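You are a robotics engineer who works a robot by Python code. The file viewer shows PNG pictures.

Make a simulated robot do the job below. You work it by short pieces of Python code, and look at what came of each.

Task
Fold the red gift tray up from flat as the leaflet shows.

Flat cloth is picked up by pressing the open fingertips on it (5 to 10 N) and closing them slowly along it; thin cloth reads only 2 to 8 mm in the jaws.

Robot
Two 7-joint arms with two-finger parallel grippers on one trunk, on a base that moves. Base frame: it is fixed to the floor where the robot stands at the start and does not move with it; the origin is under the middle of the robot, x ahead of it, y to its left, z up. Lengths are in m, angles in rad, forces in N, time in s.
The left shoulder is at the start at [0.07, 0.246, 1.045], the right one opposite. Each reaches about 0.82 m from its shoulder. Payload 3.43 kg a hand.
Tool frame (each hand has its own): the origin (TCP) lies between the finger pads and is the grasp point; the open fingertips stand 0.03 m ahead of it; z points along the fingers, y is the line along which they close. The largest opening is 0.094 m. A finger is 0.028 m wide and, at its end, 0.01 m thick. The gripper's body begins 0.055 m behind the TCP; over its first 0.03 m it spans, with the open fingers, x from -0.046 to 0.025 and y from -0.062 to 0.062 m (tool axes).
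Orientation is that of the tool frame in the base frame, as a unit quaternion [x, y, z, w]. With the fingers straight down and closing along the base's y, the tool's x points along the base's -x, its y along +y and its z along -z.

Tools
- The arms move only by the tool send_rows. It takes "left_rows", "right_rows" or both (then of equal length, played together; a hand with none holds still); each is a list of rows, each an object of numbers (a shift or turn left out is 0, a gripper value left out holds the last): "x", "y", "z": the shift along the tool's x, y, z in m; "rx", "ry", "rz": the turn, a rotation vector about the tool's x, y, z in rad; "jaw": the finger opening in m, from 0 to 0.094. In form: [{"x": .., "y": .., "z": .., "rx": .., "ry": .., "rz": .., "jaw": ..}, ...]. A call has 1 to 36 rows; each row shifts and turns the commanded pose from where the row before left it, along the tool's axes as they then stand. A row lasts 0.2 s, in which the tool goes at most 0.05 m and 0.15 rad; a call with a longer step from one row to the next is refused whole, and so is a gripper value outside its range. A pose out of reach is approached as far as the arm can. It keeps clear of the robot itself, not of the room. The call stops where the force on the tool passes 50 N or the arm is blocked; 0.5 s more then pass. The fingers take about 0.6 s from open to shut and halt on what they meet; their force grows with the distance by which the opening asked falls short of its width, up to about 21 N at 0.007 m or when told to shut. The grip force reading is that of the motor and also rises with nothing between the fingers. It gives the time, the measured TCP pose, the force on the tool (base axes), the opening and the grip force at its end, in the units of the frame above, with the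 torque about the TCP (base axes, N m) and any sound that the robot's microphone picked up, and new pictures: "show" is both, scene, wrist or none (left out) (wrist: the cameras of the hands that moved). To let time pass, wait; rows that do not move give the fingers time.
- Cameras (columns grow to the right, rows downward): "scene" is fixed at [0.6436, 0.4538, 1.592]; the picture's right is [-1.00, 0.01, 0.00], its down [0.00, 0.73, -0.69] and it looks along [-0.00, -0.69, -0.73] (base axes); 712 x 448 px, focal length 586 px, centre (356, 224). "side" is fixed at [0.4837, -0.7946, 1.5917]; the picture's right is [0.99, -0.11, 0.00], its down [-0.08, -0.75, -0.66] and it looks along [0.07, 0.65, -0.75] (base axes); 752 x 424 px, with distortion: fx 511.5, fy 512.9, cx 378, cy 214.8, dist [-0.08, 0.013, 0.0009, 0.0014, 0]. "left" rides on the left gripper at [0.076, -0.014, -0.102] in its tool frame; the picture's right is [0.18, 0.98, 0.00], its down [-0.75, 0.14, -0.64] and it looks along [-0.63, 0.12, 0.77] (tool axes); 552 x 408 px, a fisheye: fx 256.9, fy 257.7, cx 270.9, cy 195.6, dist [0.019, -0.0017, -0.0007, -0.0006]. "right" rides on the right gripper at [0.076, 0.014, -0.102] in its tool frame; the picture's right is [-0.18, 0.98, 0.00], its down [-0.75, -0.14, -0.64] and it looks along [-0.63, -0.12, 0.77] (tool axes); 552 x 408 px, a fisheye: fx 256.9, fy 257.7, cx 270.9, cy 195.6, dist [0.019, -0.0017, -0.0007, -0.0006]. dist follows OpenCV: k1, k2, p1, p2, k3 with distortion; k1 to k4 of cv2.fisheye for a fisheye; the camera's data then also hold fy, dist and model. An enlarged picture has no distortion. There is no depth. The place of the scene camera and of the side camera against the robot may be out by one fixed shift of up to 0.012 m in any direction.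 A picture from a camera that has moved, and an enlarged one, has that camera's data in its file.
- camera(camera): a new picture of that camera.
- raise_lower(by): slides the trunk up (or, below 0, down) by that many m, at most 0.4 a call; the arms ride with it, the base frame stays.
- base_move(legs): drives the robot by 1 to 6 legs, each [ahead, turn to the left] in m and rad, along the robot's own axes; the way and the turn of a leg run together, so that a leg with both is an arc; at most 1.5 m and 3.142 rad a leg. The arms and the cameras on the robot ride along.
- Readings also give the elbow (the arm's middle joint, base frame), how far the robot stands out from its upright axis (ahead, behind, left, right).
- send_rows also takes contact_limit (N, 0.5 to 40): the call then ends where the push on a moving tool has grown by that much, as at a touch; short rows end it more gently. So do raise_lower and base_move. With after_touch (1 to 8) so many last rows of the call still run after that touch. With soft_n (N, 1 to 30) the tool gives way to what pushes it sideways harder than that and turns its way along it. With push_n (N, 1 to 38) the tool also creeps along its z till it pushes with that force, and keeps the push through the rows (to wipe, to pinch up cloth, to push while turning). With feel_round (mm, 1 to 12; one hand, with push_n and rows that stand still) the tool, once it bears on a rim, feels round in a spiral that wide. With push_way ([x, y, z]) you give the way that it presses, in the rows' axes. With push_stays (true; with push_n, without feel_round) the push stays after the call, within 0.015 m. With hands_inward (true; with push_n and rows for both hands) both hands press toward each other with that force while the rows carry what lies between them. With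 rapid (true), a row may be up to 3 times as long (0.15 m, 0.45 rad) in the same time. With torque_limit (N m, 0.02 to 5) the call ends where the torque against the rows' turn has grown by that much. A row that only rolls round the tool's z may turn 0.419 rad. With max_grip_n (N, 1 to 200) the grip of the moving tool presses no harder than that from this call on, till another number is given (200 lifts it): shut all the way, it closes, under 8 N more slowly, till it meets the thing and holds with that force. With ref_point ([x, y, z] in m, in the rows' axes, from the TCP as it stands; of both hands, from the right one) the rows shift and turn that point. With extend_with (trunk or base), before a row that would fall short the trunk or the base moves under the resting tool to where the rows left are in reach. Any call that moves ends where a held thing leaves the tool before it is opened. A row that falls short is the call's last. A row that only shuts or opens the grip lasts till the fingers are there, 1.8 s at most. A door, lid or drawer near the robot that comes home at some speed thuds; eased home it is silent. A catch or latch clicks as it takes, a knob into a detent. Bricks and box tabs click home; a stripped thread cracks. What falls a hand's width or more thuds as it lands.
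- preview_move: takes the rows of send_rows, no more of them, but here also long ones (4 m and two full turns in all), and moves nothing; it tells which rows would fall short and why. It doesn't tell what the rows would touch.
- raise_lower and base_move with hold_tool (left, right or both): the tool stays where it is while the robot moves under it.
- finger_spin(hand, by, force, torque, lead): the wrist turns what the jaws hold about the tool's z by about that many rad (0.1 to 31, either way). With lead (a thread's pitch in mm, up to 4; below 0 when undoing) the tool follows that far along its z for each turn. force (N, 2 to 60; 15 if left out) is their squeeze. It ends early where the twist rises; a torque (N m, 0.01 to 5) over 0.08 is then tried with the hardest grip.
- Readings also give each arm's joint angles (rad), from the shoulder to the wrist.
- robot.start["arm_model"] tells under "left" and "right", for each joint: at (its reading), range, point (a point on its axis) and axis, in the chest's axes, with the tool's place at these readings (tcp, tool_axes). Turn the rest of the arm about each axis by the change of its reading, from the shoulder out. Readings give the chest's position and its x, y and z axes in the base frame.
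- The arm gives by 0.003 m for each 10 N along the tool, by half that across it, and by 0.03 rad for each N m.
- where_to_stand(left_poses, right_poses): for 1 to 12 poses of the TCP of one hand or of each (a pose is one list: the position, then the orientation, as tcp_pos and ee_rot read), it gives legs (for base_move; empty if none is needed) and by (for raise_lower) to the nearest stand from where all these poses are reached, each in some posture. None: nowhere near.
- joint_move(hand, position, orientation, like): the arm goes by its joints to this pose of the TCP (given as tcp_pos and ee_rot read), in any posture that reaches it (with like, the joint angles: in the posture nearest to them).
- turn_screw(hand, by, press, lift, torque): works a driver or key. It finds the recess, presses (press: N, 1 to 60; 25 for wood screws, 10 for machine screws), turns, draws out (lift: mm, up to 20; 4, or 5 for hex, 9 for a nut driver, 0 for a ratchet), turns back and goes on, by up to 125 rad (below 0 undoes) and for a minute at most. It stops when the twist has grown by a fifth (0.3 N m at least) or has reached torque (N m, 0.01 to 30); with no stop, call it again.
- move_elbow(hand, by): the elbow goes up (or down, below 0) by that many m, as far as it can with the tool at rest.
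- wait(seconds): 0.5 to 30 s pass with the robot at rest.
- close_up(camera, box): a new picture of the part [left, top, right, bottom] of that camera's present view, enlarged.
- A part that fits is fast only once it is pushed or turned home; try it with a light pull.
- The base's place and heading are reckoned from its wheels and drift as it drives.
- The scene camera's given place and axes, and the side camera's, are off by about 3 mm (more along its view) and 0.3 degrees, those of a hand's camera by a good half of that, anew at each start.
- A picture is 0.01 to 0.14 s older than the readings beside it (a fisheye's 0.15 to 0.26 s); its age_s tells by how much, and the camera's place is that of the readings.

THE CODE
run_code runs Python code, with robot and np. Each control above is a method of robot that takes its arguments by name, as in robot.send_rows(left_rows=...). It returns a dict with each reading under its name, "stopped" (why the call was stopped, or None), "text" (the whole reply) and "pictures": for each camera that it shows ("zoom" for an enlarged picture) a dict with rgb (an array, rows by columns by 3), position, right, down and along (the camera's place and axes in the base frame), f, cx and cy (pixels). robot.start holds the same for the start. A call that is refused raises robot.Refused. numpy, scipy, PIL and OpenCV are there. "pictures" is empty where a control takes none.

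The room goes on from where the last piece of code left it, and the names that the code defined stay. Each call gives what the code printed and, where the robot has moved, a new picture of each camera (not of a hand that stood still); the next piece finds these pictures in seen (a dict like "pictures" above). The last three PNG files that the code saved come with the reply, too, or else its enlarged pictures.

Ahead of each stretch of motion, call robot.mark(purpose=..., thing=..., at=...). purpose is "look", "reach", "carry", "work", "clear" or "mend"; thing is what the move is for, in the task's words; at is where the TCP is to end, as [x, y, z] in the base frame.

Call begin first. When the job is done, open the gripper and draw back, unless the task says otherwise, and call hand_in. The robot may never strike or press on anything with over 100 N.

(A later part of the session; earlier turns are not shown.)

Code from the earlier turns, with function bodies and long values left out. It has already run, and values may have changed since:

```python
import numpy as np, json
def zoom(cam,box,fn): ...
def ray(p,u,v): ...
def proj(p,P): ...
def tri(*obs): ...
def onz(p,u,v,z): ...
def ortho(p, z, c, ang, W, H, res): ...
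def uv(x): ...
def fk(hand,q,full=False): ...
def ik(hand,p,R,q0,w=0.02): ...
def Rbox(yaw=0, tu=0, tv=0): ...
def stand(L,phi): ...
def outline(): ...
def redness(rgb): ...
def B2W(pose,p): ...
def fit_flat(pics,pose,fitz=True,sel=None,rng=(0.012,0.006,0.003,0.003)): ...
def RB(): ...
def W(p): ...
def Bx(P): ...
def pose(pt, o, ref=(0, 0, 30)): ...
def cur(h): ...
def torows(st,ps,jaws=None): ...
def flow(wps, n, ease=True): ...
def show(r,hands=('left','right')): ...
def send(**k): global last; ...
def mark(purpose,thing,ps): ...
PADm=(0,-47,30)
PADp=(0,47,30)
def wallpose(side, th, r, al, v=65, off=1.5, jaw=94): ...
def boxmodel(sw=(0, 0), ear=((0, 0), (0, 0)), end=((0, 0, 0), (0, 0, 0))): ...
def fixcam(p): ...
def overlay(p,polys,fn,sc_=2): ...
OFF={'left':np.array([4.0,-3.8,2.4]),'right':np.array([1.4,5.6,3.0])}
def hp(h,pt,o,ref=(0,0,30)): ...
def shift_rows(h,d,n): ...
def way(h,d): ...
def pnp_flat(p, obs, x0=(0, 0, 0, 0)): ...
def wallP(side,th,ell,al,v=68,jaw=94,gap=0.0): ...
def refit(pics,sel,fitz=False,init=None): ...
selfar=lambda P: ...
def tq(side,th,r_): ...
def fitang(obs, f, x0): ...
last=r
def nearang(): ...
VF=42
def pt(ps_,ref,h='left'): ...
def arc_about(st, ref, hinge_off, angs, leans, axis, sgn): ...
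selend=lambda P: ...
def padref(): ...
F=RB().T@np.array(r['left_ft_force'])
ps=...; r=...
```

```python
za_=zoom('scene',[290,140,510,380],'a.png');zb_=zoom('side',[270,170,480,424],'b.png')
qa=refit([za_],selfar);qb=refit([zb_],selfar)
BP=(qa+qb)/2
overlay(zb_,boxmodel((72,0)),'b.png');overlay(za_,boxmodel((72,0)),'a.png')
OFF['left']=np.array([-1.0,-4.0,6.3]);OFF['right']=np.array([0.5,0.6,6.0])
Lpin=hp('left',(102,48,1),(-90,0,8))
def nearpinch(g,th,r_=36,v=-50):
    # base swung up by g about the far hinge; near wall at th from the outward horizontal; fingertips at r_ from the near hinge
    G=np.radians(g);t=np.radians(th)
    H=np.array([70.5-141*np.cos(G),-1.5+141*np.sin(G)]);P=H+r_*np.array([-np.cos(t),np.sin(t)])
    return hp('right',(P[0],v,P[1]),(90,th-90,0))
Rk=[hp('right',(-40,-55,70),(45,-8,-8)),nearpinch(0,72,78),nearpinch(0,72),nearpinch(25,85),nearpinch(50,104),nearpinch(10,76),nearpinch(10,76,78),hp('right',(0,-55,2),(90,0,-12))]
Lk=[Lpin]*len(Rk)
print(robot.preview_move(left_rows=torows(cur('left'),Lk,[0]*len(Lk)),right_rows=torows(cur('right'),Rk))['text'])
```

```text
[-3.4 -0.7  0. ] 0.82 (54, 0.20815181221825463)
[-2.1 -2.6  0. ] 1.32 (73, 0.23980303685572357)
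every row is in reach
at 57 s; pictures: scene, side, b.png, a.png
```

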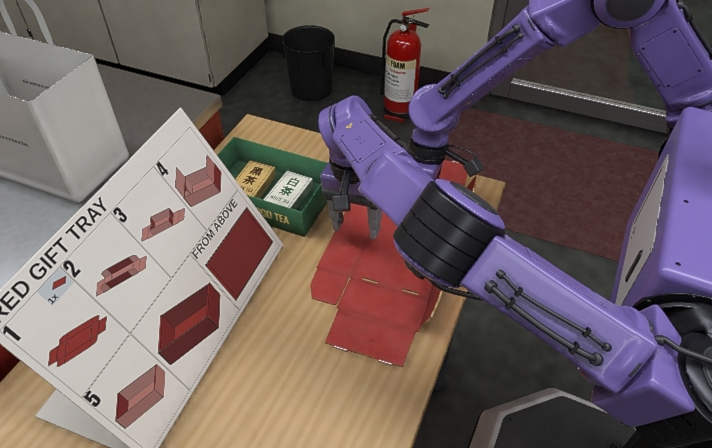

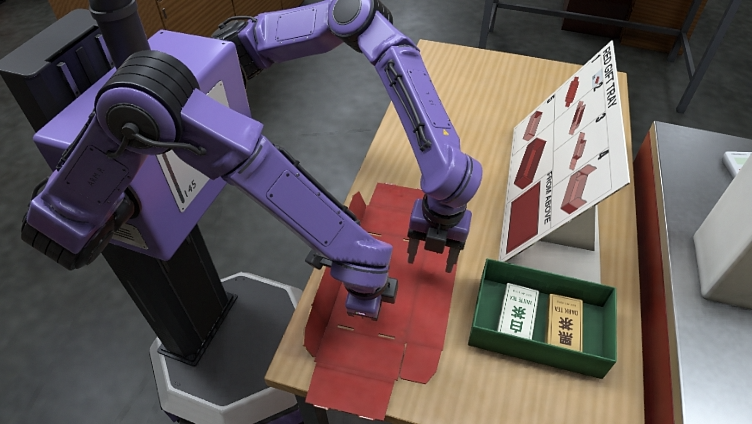

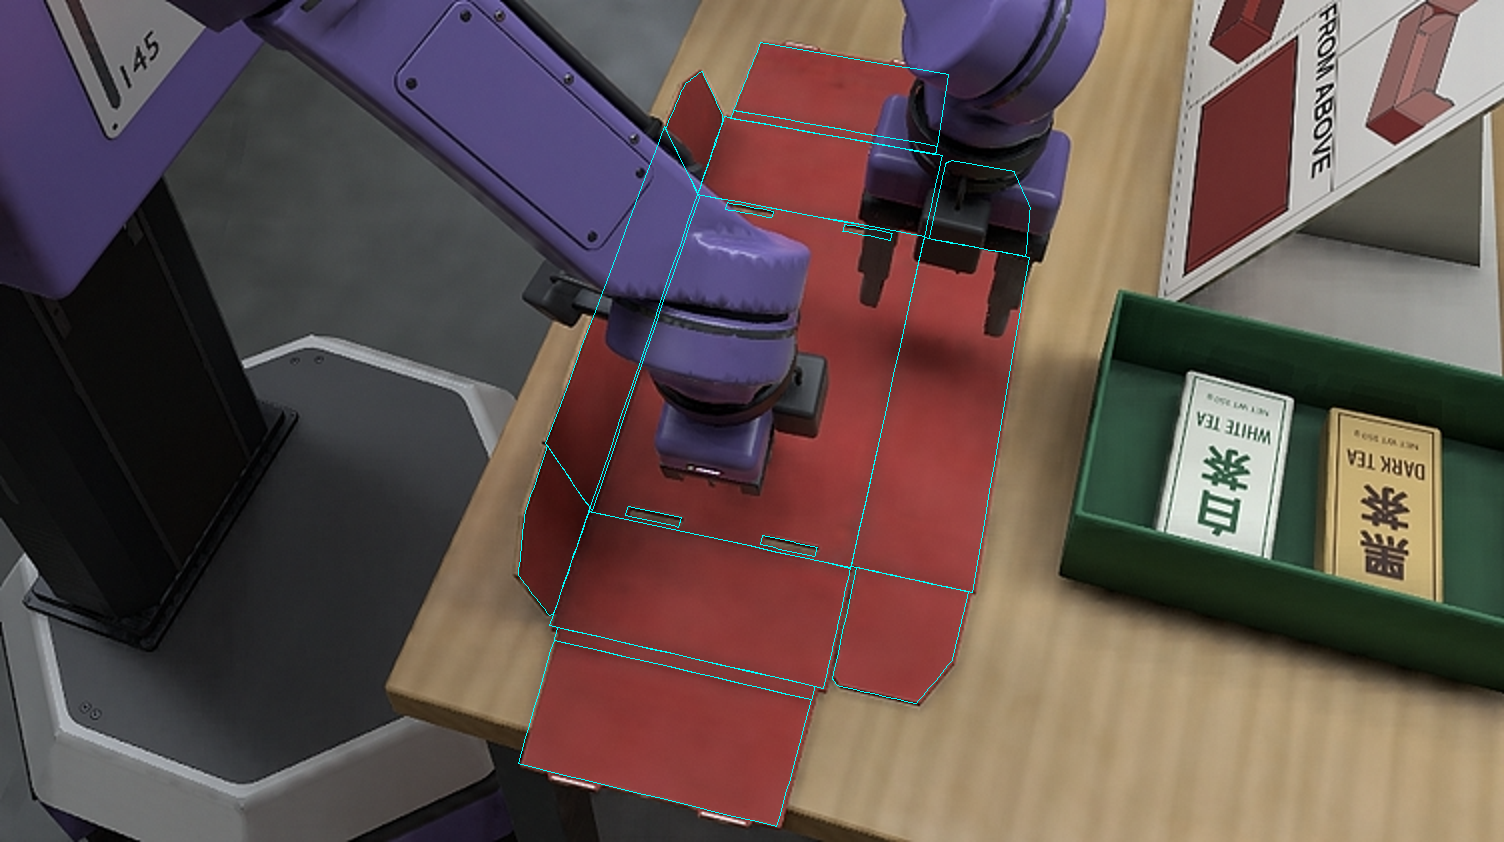

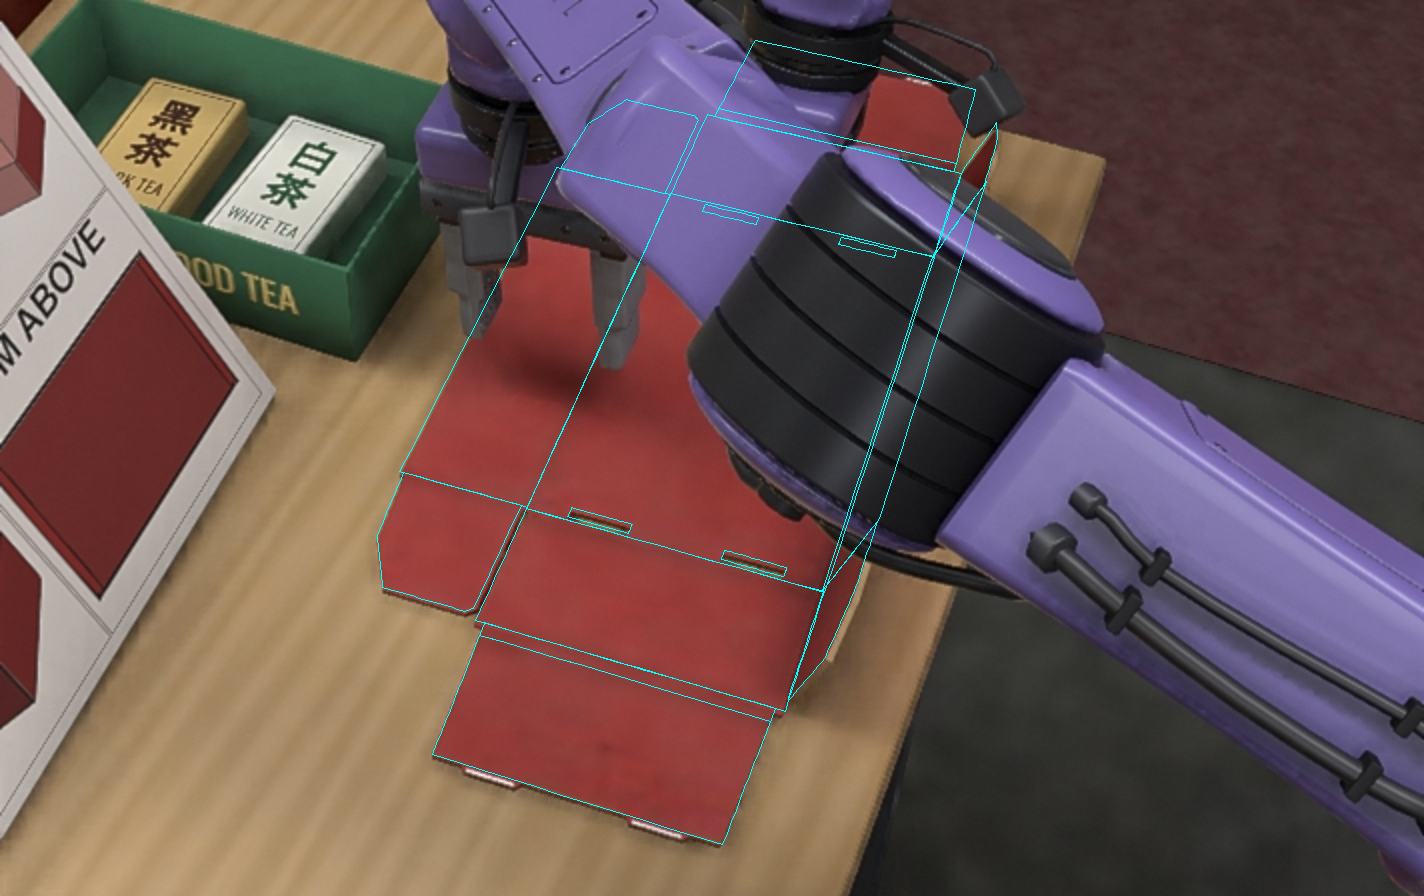

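```python
n=14
Rp=flow([cur('right'),hp('right',(-6,-55,45),(20,-2,-12)),hp('right',(-55,-53,88),(60,-10,-5)),nearpinch(0,72,84)],n)
Lp=flow([cur('left'),hp('left',(102,48,9),(-90,0,8))],n)
rr=torows(cur('right'),Rp,[0]*8+[0.01,0.02,0.03,0.036,0.036,0.036]);lr=torows(cur('left'),Lp,[0]*n)
pv=robot.preview_move(left_rows=lr,right_rows=rr);print(pv['text'])
if 'every row' in pv['text']:
    mark('reach','red gift tray (near side wall)',Rp[-1])
    r=send(left_rows=lr,right_rows=rr,max_grip_n=200)
    print(pt(cur('right'),(0,0,30),'right'),pt(Rp[-1],(0,0,30),'right'),pt(cur('left'),(0,0,30)))
    overlay(robot.camera(camera='right')['pictures']['right'],boxmodel((72,0)),'a.png')
```

```text
every row is in reach
Traceback (most recent call last):
  File "code41", line 9, in <module>
    r=send(left_rows=lr,right_rows=rr,max_grip_n=200)
  File "code13", line 40, in send
    r=robot.send_rows(**k);last=r;show(r);return r
Refused: row 7 steps farther than a row can; nothing moved
at 57 s; pictures: scene, side
```

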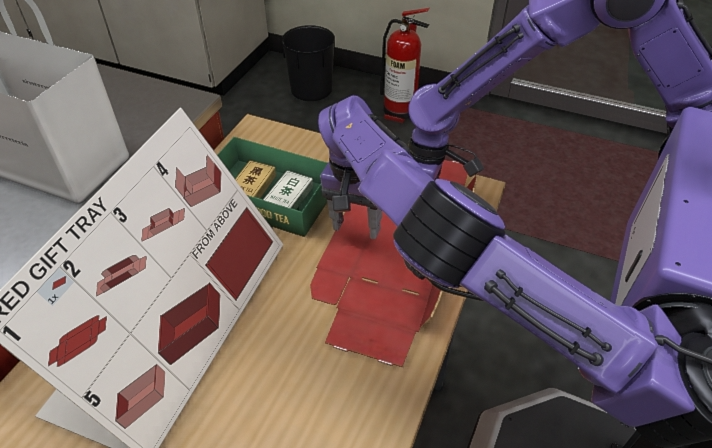

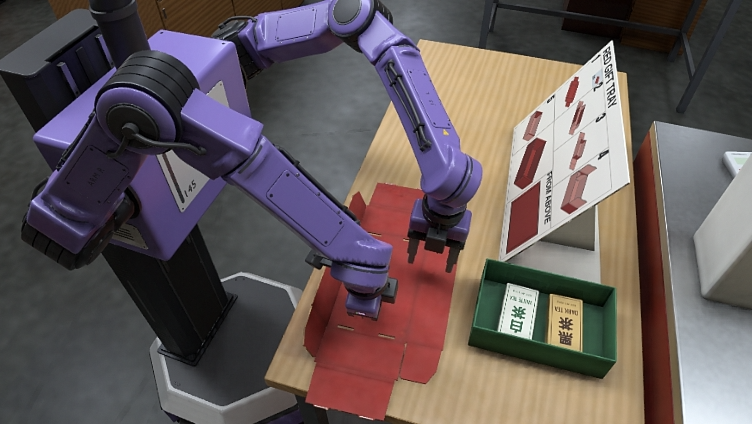

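```python
def up(h,d,st=None):
    p,R=st or cur(h);return (p+RB()@np.array(d,float)/1000,R)
def maxstep(rows): return (round(max(np.linalg.norm([a.get('x',0),a.get('y',0),a.get('z',0)]) for a in rows),4),round(max(np.linalg.norm([a.get('rx',0),a.get('ry',0),a.get('rz',0)]) for a in rows),3))
n=17
Rp=[up('right',(0,0,7)),up('right',(0,0,17))]+flow([up('right',(0,0,17)),hp('right',(-10,-55,55),(20,-2,-12)),hp('right',(-55,-53,88),(60,-10,-5)),nearpinch(0,72,84)],n-2)
Lp=flow([cur('left'),hp('left',(102,48,9),(-90,0,8))],n)
rr=torows(cur('right'),Rp,[0]*11+[0.01,0.02,0.03,0.036,0.036,0.036]);lr=torows(cur('left'),Lp,[0]*n)
print(maxstep(rr))
pv=robot.preview_move(left_rows=lr,right_rows=rr);print(pv['text'])
if 'every row' in pv['text']:
    mark('reach','red gift tray (near side wall)',Rp[-1])
    r=send(left_rows=lr,right_rows=rr,max_grip_n=200)
    print(pt(cur('right'),(0,0,30),'right'),pt(Rp[-1],(0,0,30),'right'),pt(cur('left'),(0,0,30)))
    overlay(robot.camera(camera='right')['pictures']['right'],boxmodel((72,0)),'a.png')
```

```text
(np.float64(0.0129), np.float64(0.146))
every row is in reach
t 61.5 stopped: None
left tcp [101.2  47.3  43.3] tip [101.1  43.3  13.6] z [-0.001 -0.133 -0.991] y [ 1.    -0.001 -0.001] F [-0.1 -0.1  0.1] jaw 0.0001 g 16.7
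right tcp [-104.   -49.   102.5] tip [-94.9 -49.1  73.9] z [ 0.303 -0.006 -0.953] y [-0.953  0.003 -0.303] F [-0.5 -0.3  0.9] jaw 0.0359 g 0.0
["left joints allow a turn about the tool's z of: [3.142, -3.84]", "right joints allow a turn about the tool's z of: [3.316, -3.316]"]
[-95.4215 -49.745   67.9115] [-96.4574 -50.      78.3887] [102.1492  47.2985   7.2681]
at 62 s; pictures: scene, right, left, side, a.png
```

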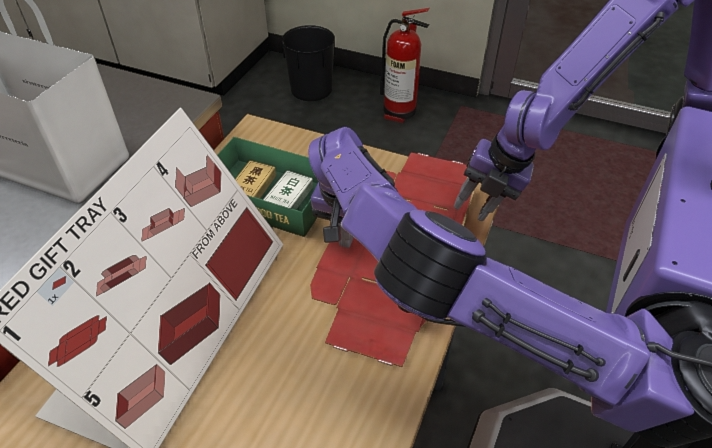

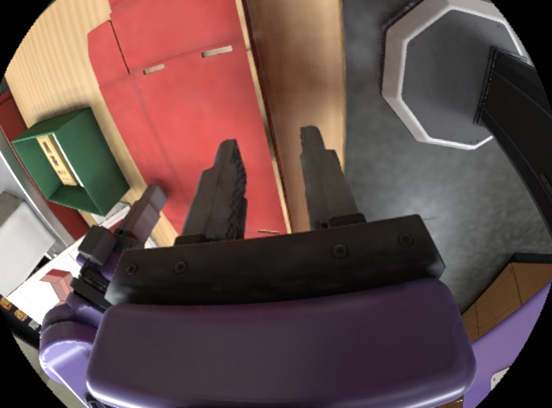

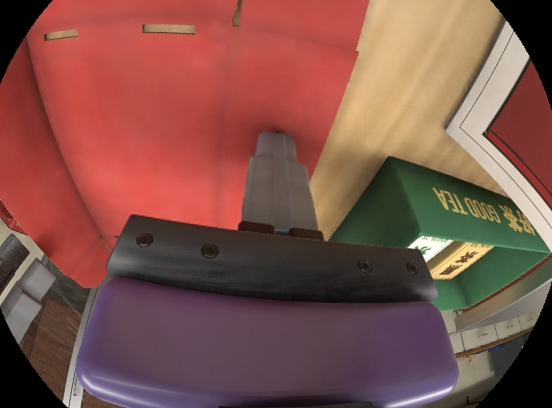

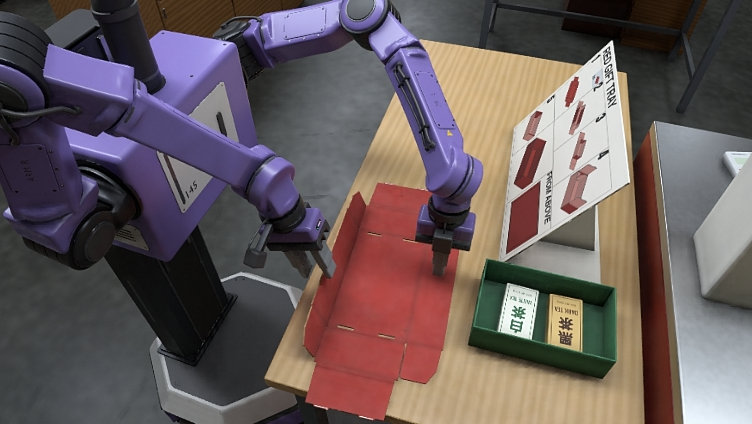

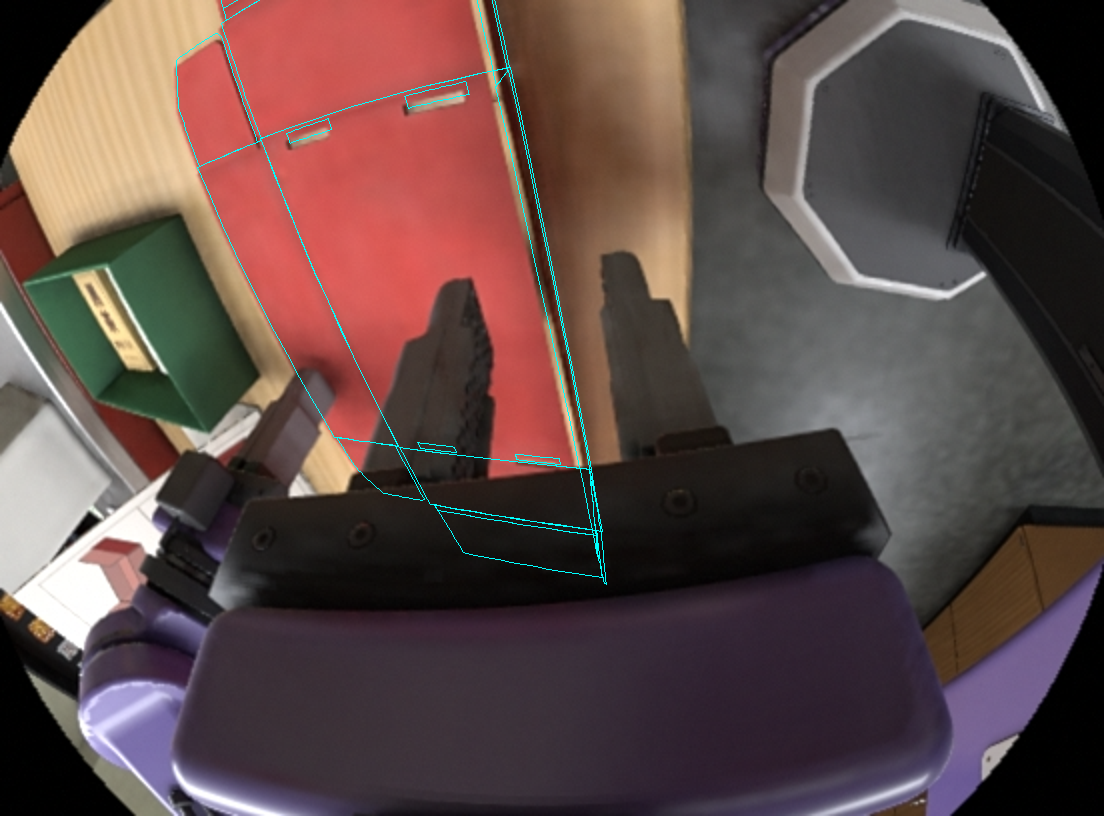

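```python
def press(h,F,depth=12,thing='red gift tray (hold it down)'):
    mark('work',thing,up(h,(0,0,-5)))
    r=send(**{h+'_rows':shift_rows(h,(0,0,-depth),4)},contact_limit=4)
    r=send(**{h+'_rows':[{}]*6},push_n=F,push_way=way(h,(0,0,-1)),push_stays=True)
    return r
press('left',25,14,'red gift tray (pin far side wall)')
OFF['right']=np.array([2.0,3.0,6.0])
ps=flow([cur('right'),nearpinch(0,72,36)],5)
mark('reach','red gift tray (near side wall)',ps[-1])
r=send(right_rows=torows(cur('right'),ps,[0.036,0.03,0.024,0.018,0.012])+[{'jaw':0.0}])
print(pt(cur('right'),(0,0,30),'right'),pt(ps[-1],(0,0,30),'right'))
```

```text
t 62.9 stopped: stopped in row 4 (left hand): the force on the tool changed by as much as was asked; the commanded pose now lies on the row's line, as far along as the tool got
left tcp [100.4  47.4  38.3] tip [100.4  43.4   8.6] z [-0.001 -0.133 -0.991] y [ 1.    -0.001 -0.001] F [-0.2 -0.6  0.5] jaw 0.0001 g 16.6
right tcp [-104.   -49.   102.3] tip [-94.9 -49.1  73.7] z [ 0.303 -0.006 -0.953] y [-0.953  0.003 -0.303] F [ 0.   0.8 -0.4] jaw 0.0359 g 0.0
["left joints allow a turn about the tool's z of: [2.967, -3.84]", "stopped in row 4 (left hand): the force on the tool changed by as much as was asked; the commanded pose now lies on the row's line, as far along as the tool got"]
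t 64.2 stopped: None
left tcp [100.1  47.4  37.8] tip [100.3  43.5   8.1] z [ 0.007 -0.132 -0.991] y [ 1.    -0.003  0.008] F [-0.5  2.2 24.1] jaw 0.0001 g 16.3
right tcp [-106.3  -48.8  103.5] tip [-97.1 -48.9  74.9] z [ 0.307 -0.003 -0.952] y [-0.952  0.001 -0.307] F [-0.4 -0.1 -0.3] jaw 0.0359 g 0.1
["left joints allow a turn about the tool's z of: [2.967, -3.84]"]
t 66.3 stopped: None
left tcp [100.1  47.4  37.8] tip [100.3  43.5   8.1] z [ 0.007 -0.132 -0.991] y [ 1.    -0.003  0.008] F [-0.8  0.9 24.9] jaw 0.0001 g 16.3
right tcp [-89.7 -47.3  67.9] tip [-80.5 -47.3  39.4] z [ 0.309  0.    -0.951] y [-0.951  0.001 -0.309] F [ 0.2  0.4 -0.2] jaw 0.0065 g 21.3
["right joints allow a turn about the tool's z of: [3.84, -3.316]"]
[-82.4549 -50.3174  33.3684] [-81.6246 -50.      32.738 ]
at 66 s; pictures: scene, right, left, side
```

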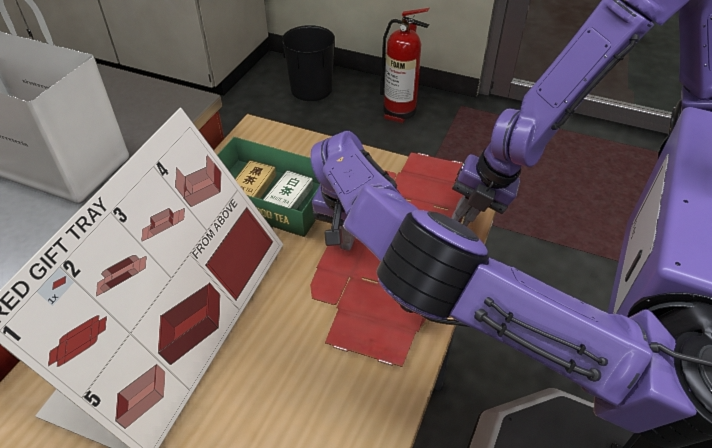

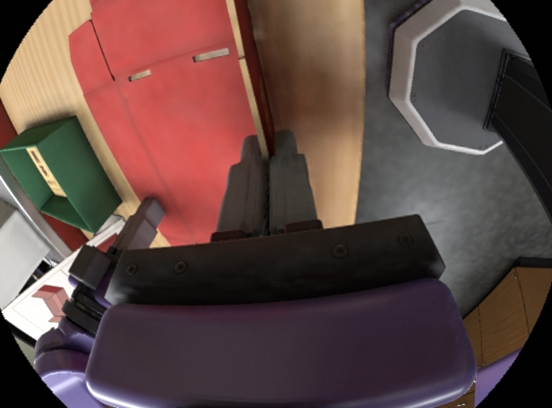

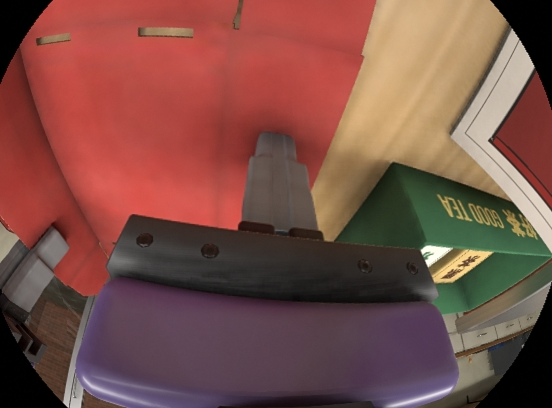

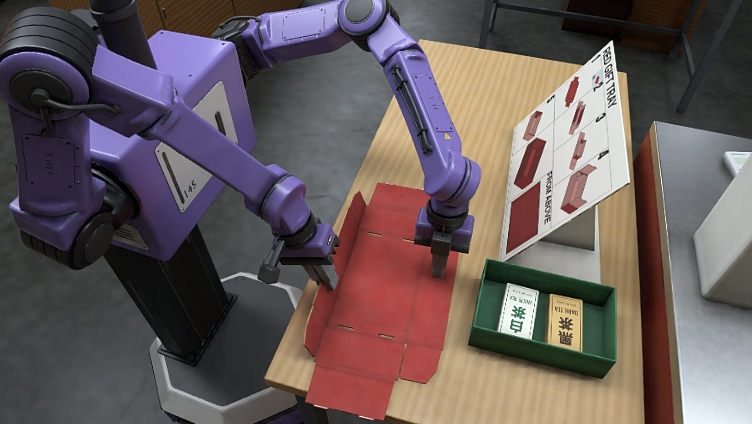

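```python
def swing(gs):
    base=nearpinch(0,72,36);d=Rstart[0]-base[0]
    return [(nearpinch(g,72+0.8*g,36)[0]+d,nearpinch(g,72+0.8*g,36)[1]) for g in gs]
Rstart=cur('right')
print(robot.preview_move(right_rows=torows(cur('right'),swing((10,20,30,40,52))))['text'])
ps=swing((2,6,11,16,21))
mark('work','red gift tray (break far side crease)',ps[-1])
r=send(right_rows=torows(cur('right'),ps)+[{}]*2)
zb_=zoom('side',[270,150,480,424],'b.png')
```

```text
every row is in reach
t 67.9 stopped: None
left tcp [100.2  47.4  37.9] tip [100.4  43.4   8.2] z [ 0.007 -0.132 -0.991] y [ 1.    -0.     0.007] F [-0.8  1.2 24.8] jaw 0.0001 g 16.4
right tcp [-60.  -47.4 121.4] tip [-59.4 -47.6  91.4] z [ 0.021 -0.005 -1.   ] y [-1.    -0.001 -0.021] F [-0.4  2.  -2.9] jaw 0.0065 g 21.0
["right joints allow a turn about the tool's z of: [2.269, -3.84]"]
at 68 s; pictures: scene, right, side, b.png
```

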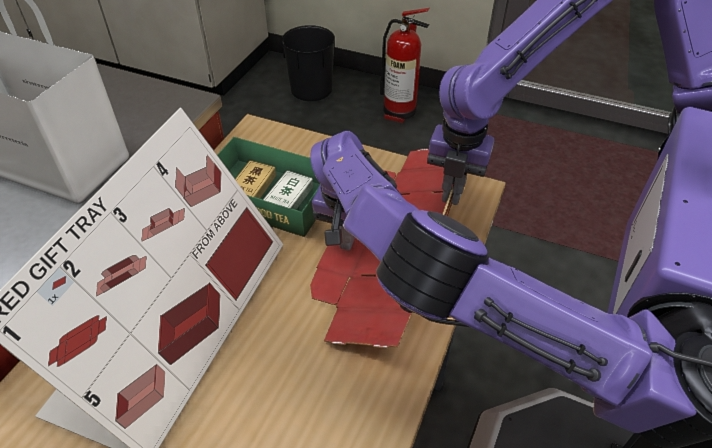

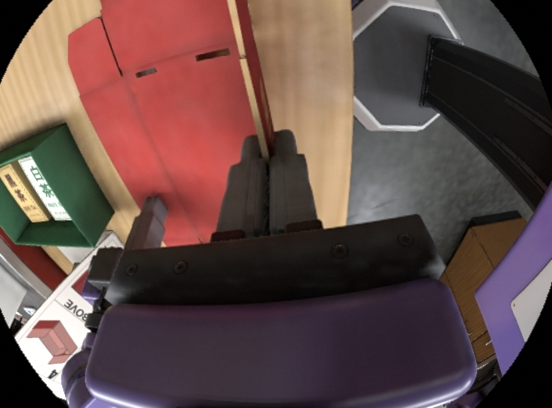

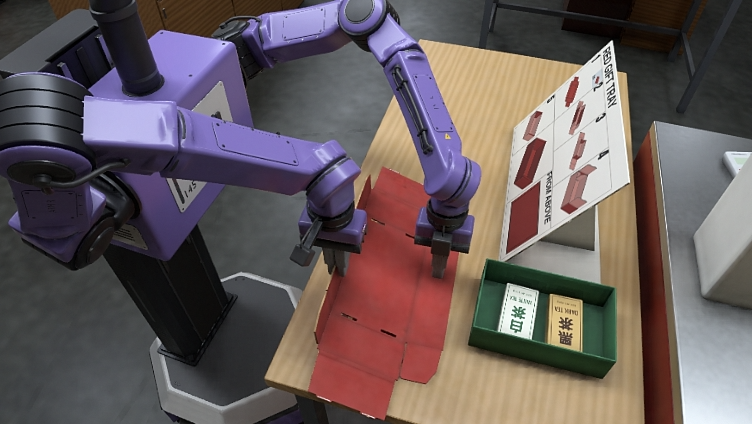

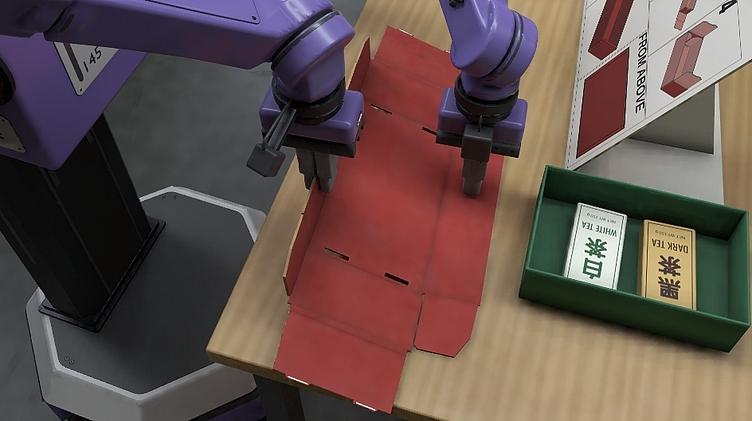

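```python
ps=swing((26,33,40,46,50,52))
mark('work','red gift tray (break far side crease)',ps[-1])
r=send(right_rows=torows(cur('right'),ps)+[{}]*2)
zb_=zoom('side',[270,120,480,424],'b.png')
ps=swing((49,43,35,27,20))
mark('carry','red gift tray (lay base back down)',ps[-1])
r=send(right_rows=torows(cur('right'),ps)+[{}])
```

```text
t 69.7 stopped: None
left tcp [100.4  47.   37.9] tip [100.6  43.1   8.2] z [ 0.007 -0.132 -0.991] y [ 1.    -0.     0.007] F [-0.6  1.  25. ] jaw 0.0001 g 16.7
right tcp [ 11.3 -47.4 174.6] tip [ -0.8 -47.3 147.2] z [-0.404  0.003 -0.915] y [-0.915 -0.003  0.404] F [-1.3 -0.3 -3.3] jaw 0.0065 g 21.3
["right joints allow a turn about the tool's z of: [1.92, -3.665]"]
t 71.3 stopped: None
left tcp [99.9 47.2 37.8] tip [100.2  43.2   8.1] z [ 0.007 -0.132 -0.991] y [ 1.    -0.003  0.008] F [-1.3  2.2 25.1] jaw 0.0001 g 16.6
right tcp [-65.  -46.5 120. ] tip [-63.9 -46.5  90. ] z [ 0.037  0.001 -0.999] y [-0.999 -0.001 -0.037] F [ 0.7 -2.7 -0.9] jaw 0.0065 g 20.8
["right joints allow a turn about the tool's z of: [4.189, -3.84]"]
at 71 s; pictures: scene, right, side, b.png
```

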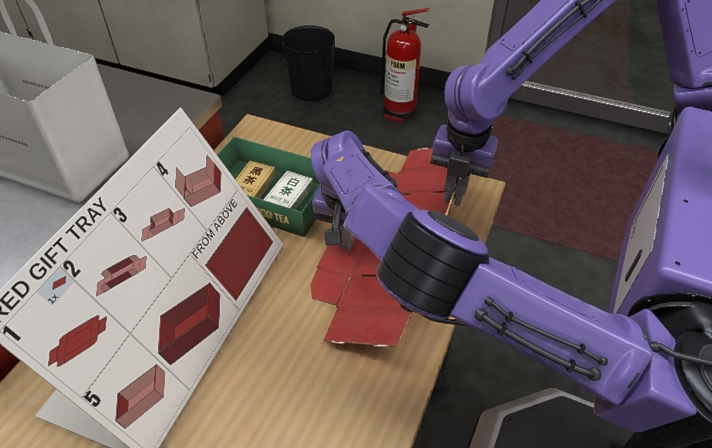

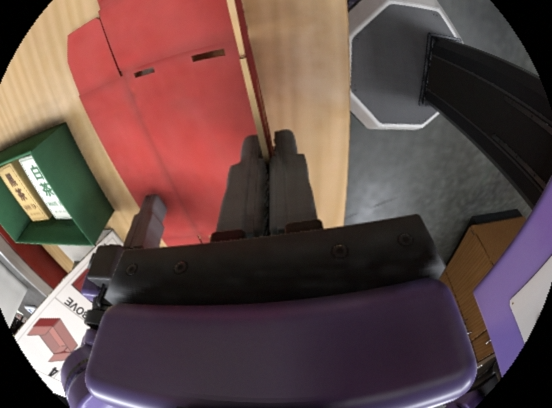

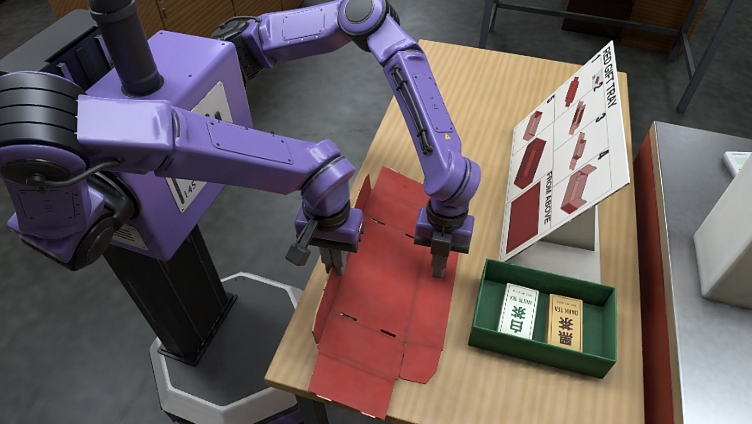

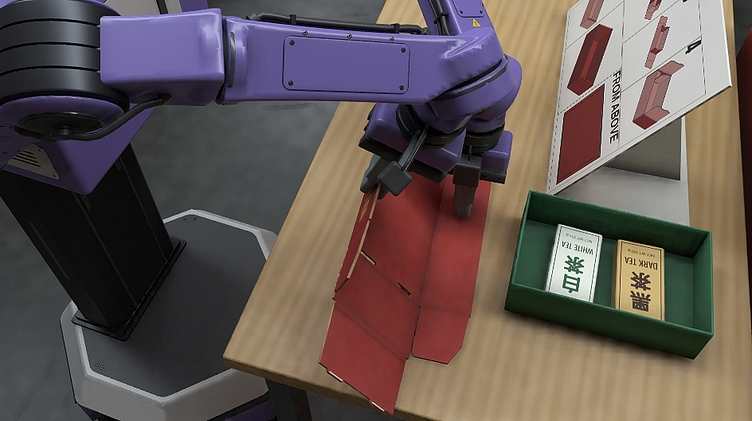

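```python
Rp=swing((17,12,7,3,1,0.6))
Rp=[(p+RB()@np.array([-0.002,0,0.0005]),R) for p,R in Rp]
Lp=[up('left',(0,0,7)),up('left',(0,0,17))]+flow([up('left',(0,0,17)),hp('left',(102,52,52),(-90,5,3))],4)
mark('carry','red gift tray (lay base back down)',Rp[-1])
r=send(left_rows=torows(cur('left'),Lp,[0,0,0,0.02,0.04,0.06]),right_rows=torows(cur('right'),Rp))
mark('clear','red gift tray (near side wall)',nearpinch(0,72,80))
r=send(right_rows=[{'jaw':0.03}])
za_=zoom('scene',[290,140,510,380],'a.png');zb_=zoom('side',[270,170,480,424],'b.png')
qa=refit([za_],selend);qb=refit([zb_],selend)
zd=zoom('side',[370,315,460,400],'c.png');overlay(zd,boxmodel((72,15)),'c.png')
overlay(za_,boxmodel((72,15)),'a.png')
```

```text
t 73.0 stopped: None
left tcp [104.4  49.8  76. ] tip [101.5  48.1  46.2] z [-0.096 -0.057 -0.994] y [ 0.995 -0.006 -0.096] F [-0.1 -0.5  0. ] jaw 0.0599 g 0.0
right tcp [-88.3 -45.7  69.4] tip [-79.3 -45.7  40.8] z [ 0.299  0.002 -0.954] y [-0.954  0.007 -0.299] F [-0.8 -0.5  0.2] jaw 0.0065 g 21.0
["left joints allow a turn about the tool's z of: [3.491, -3.665]", "right joints allow a turn about the tool's z of: [3.84, -3.316]"]
t 73.5 stopped: None
left tcp [104.3  49.8  75.7] tip [101.4  48.1  45.9] z [-0.096 -0.057 -0.994] y [ 0.995 -0.006 -0.096] F [0.1 0.4 0.1] jaw 0.0599 g 0.0
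right tcp [-88.1 -45.8  69.4] tip [-79.1 -45.7  40.8] z [ 0.299  0.002 -0.954] y [-0.954  0.007 -0.299] F [ 0.6  0.  -0.1] jaw 0.0295 g 0.1
["right joints allow a turn about the tool's z of: [3.84, -3.316]"]
[ 3.7 -0.1  0. ] -0.41 (34, 0.09962086108927098)
[3.8 1.7 0. ] -0.13 (33, 0.28315384804125654)
at 74 s; pictures: scene, right, left, side, b.png, c.png, a.png
```

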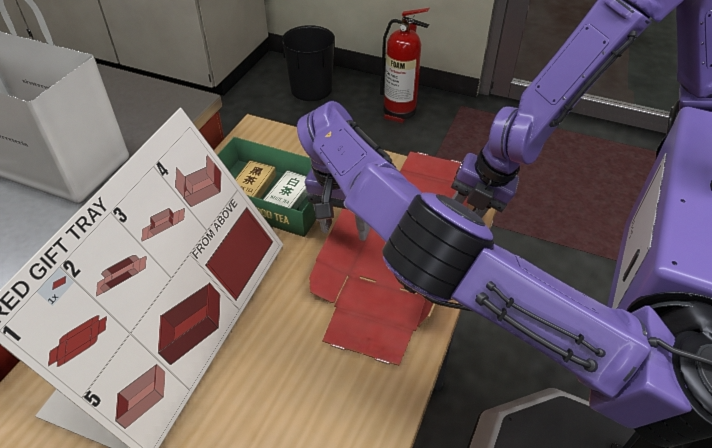

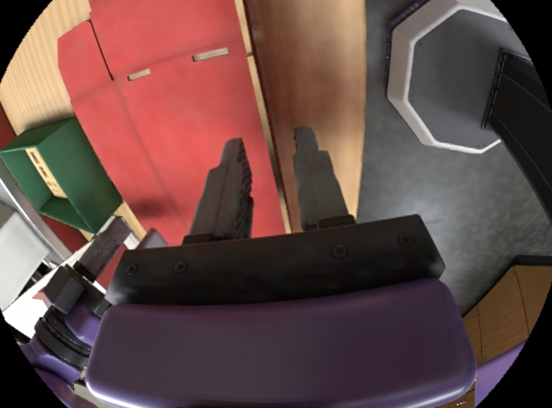

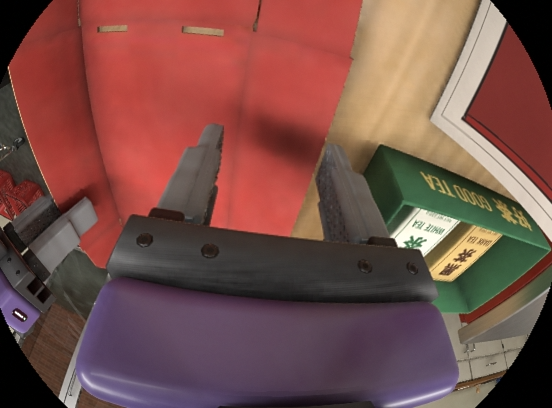

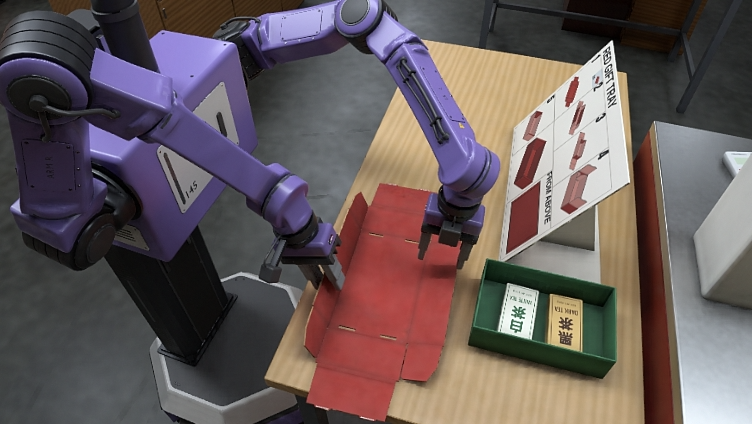

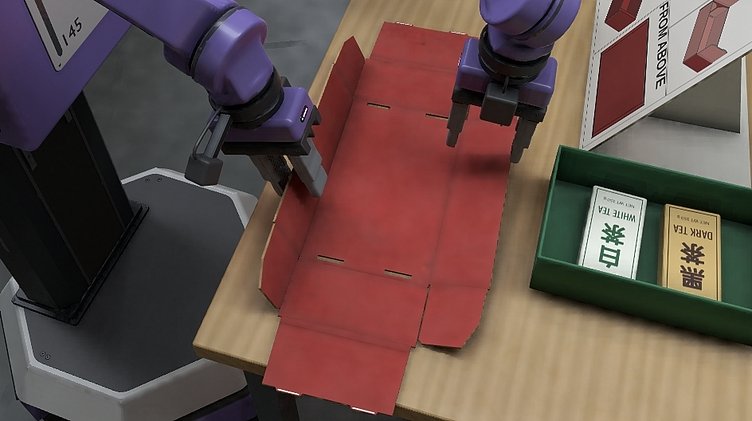

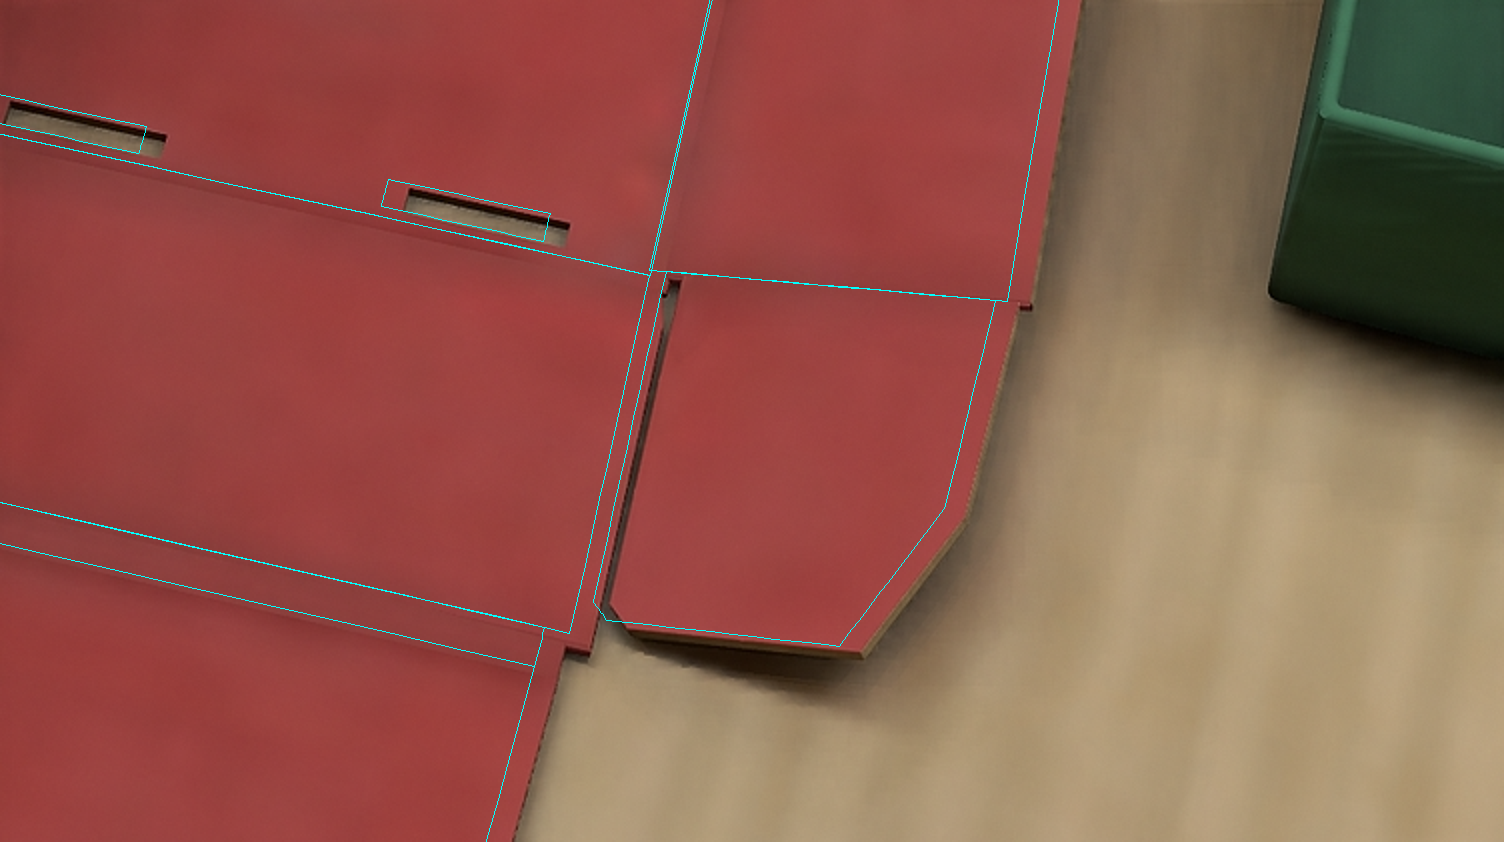

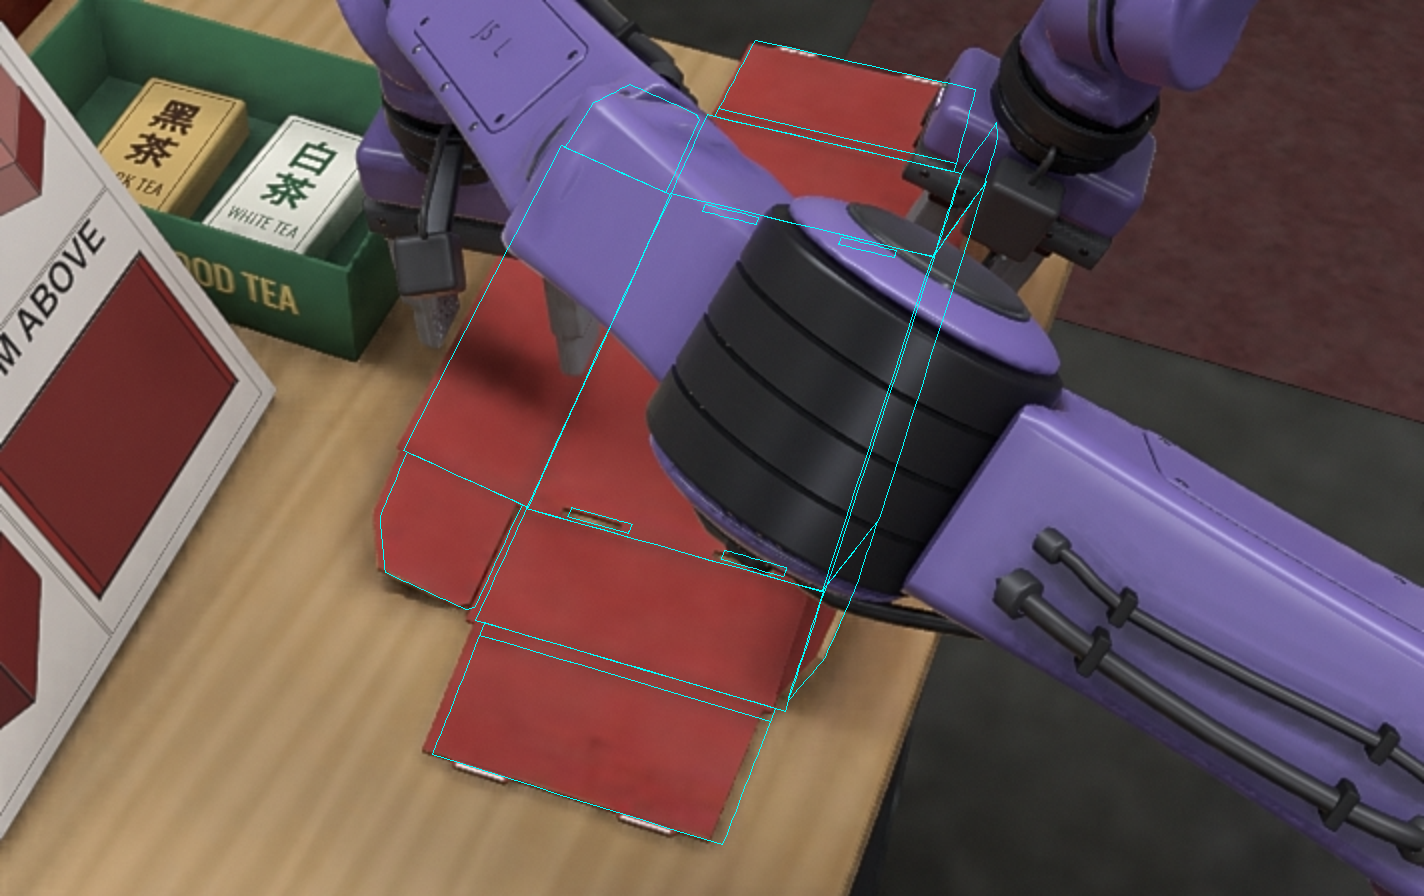

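```python
BP=(qa+qb)/2
OFF['left']=np.array([-1.5,-4.0,6.3]);OFF['right']=np.array([1.5,2.0,6.0])
n=12
Rp=flow([cur('right'),hp('right',(-94,-50,72),(90,-15,-2)),hp('right',(-55,-52,78),(90,-8,-6)),hp('right',(-6,-55,48),(90,0,-11)),hp('right',(0,-55,10),(90,0,-12))],n)
Lp=flow([cur('left'),hp('left',(141,54,24),(-90,10,0),(0,40,30)),wallP(1,16,15,12,55,80,gap=5)],n)
for a,b in zip(Rp,Lp): print(pt(a,(0,0,30),'right').round(0),pt(b,(0,40,30)).round(0))
rr=torows(cur('right'),Rp,[0.03]*4+[0.02,0.01]+[0]*6);lr=torows(cur('left'),Lp,[0.08]*n)
fut=[wallP(1,30,15,18,55,80,2),wallP(1,50,14,20,55,80,2),wallP(1,90,12,16,55,60,1),wallP(1,155,12,8,55,45)]
pv=robot.preview_move(left_rows=torows(cur('left'),Lp+fut),right_rows=rr+[{}]*4);print(pv['text'],maxstep(rr))
if 'every row' in pv['text']:
    mark('reach','red gift tray (hold the base down)',Rp[-1])
    r=send(left_rows=lr,right_rows=rr)
    press('right',30,16,'red gift tray (hold the base down)')
    zl=zoom('left',[270,60,420,240],'a.png');zs=zoom('scene',[290,190,390,310],'b.png')
    print(pt(cur('left'),padref()))
```

```text
[-89. -50.  45.] [139.  52.  35.]
[-92. -50.  59.] [140.  52.  35.]
[-94. -50.  71.] [141.  52.  34.]
[-88. -50.  75.] [141.  53.  32.]
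[-68. -51.  78.] [141.  53.  29.]
[-49. -52.  77.] [141.  54.  26.]
[-29. -54.  70.] [141.  54.  23.]
[-12. -55.  58.] [140.  54.  18.]
[ -5. -55.  46.] [139.  54.  12.]
[ -2. -55.  32.] [137.  55.   7.]
[ -0. -55.  19.] [136.  55.   2.]
[  0. -55.  10.] [135.  55.  -1.]
every row is in reach (np.float64(0.0228), np.float64(0.059))
t 76.5 stopped: None
left tcp [101.9  51.6  44.2] tip [95.7 51.6 14.9] z [-0.207  0.001 -0.978] y [ 0.978  0.004 -0.207] F [ 0.9 -1.   2. ] jaw 0.0801 g 0.1
right tcp [  1.8 -61.3  45. ] tip [  1.8 -55.4  15.6] z [ 0.001  0.199 -0.98 ] y [-1.     0.003 -0.   ] F [-0.5 -0.2  0.2] jaw 0.0 g 15.1
["left joints allow a turn about the tool's z of: [3.491, -3.665]", "right joints allow a turn about the tool's z of: [3.142, -2.793]"]
t 77.8 stopped: stopped in row 4 (right hand): the force on the tool changed by as much as was asked; the commanded pose now lies on the row's line, as far along as the tool got
left tcp [101.7  51.7  44.2] tip [95.5 51.7 14.8] z [-0.204 -0.001 -0.979] y [ 0.979  0.004 -0.204] F [-0.1 -0.8  0.9] jaw 0.0801 g 0.0
right tcp [  3.  -60.6  38.2] tip [  3.  -54.7   8.8] z [ 0.001  0.196 -0.981] y [-1.     0.003 -0.001] F [-0.5 -0.3  1.2] jaw 0.0 g 15.2
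["right joints allow a turn about the tool's z of: [2.967, -2.793]", "stopped in row 4 (right hand): the force on the tool changed by as much as was asked; the commanded pose now lies on the row's line, as far along as the tool got"]
t 79.2 stopped: None
left tcp [98.6 53.6 44. ] tip [92.6 53.5 14.6] z [-0.203 -0.002 -0.979] y [ 0.979  0.004 -0.203] F [-0.7  0.6  0.7] jaw 0.0801 g 0.1
right tcp [  2.8 -60.5  37.8] tip [  3.1 -54.6   8.4] z [ 0.012  0.198 -0.98 ] y [-1.     0.001 -0.012] F [-0.2 -1.5 28.1] jaw 0.0 g 15.3
["right joints allow a turn about the tool's z of: [2.967, -2.793]"]
[133.2706  57.6495   0.2046]
at 79 s; pictures: scene, right, left, side, a.png, b.png
```

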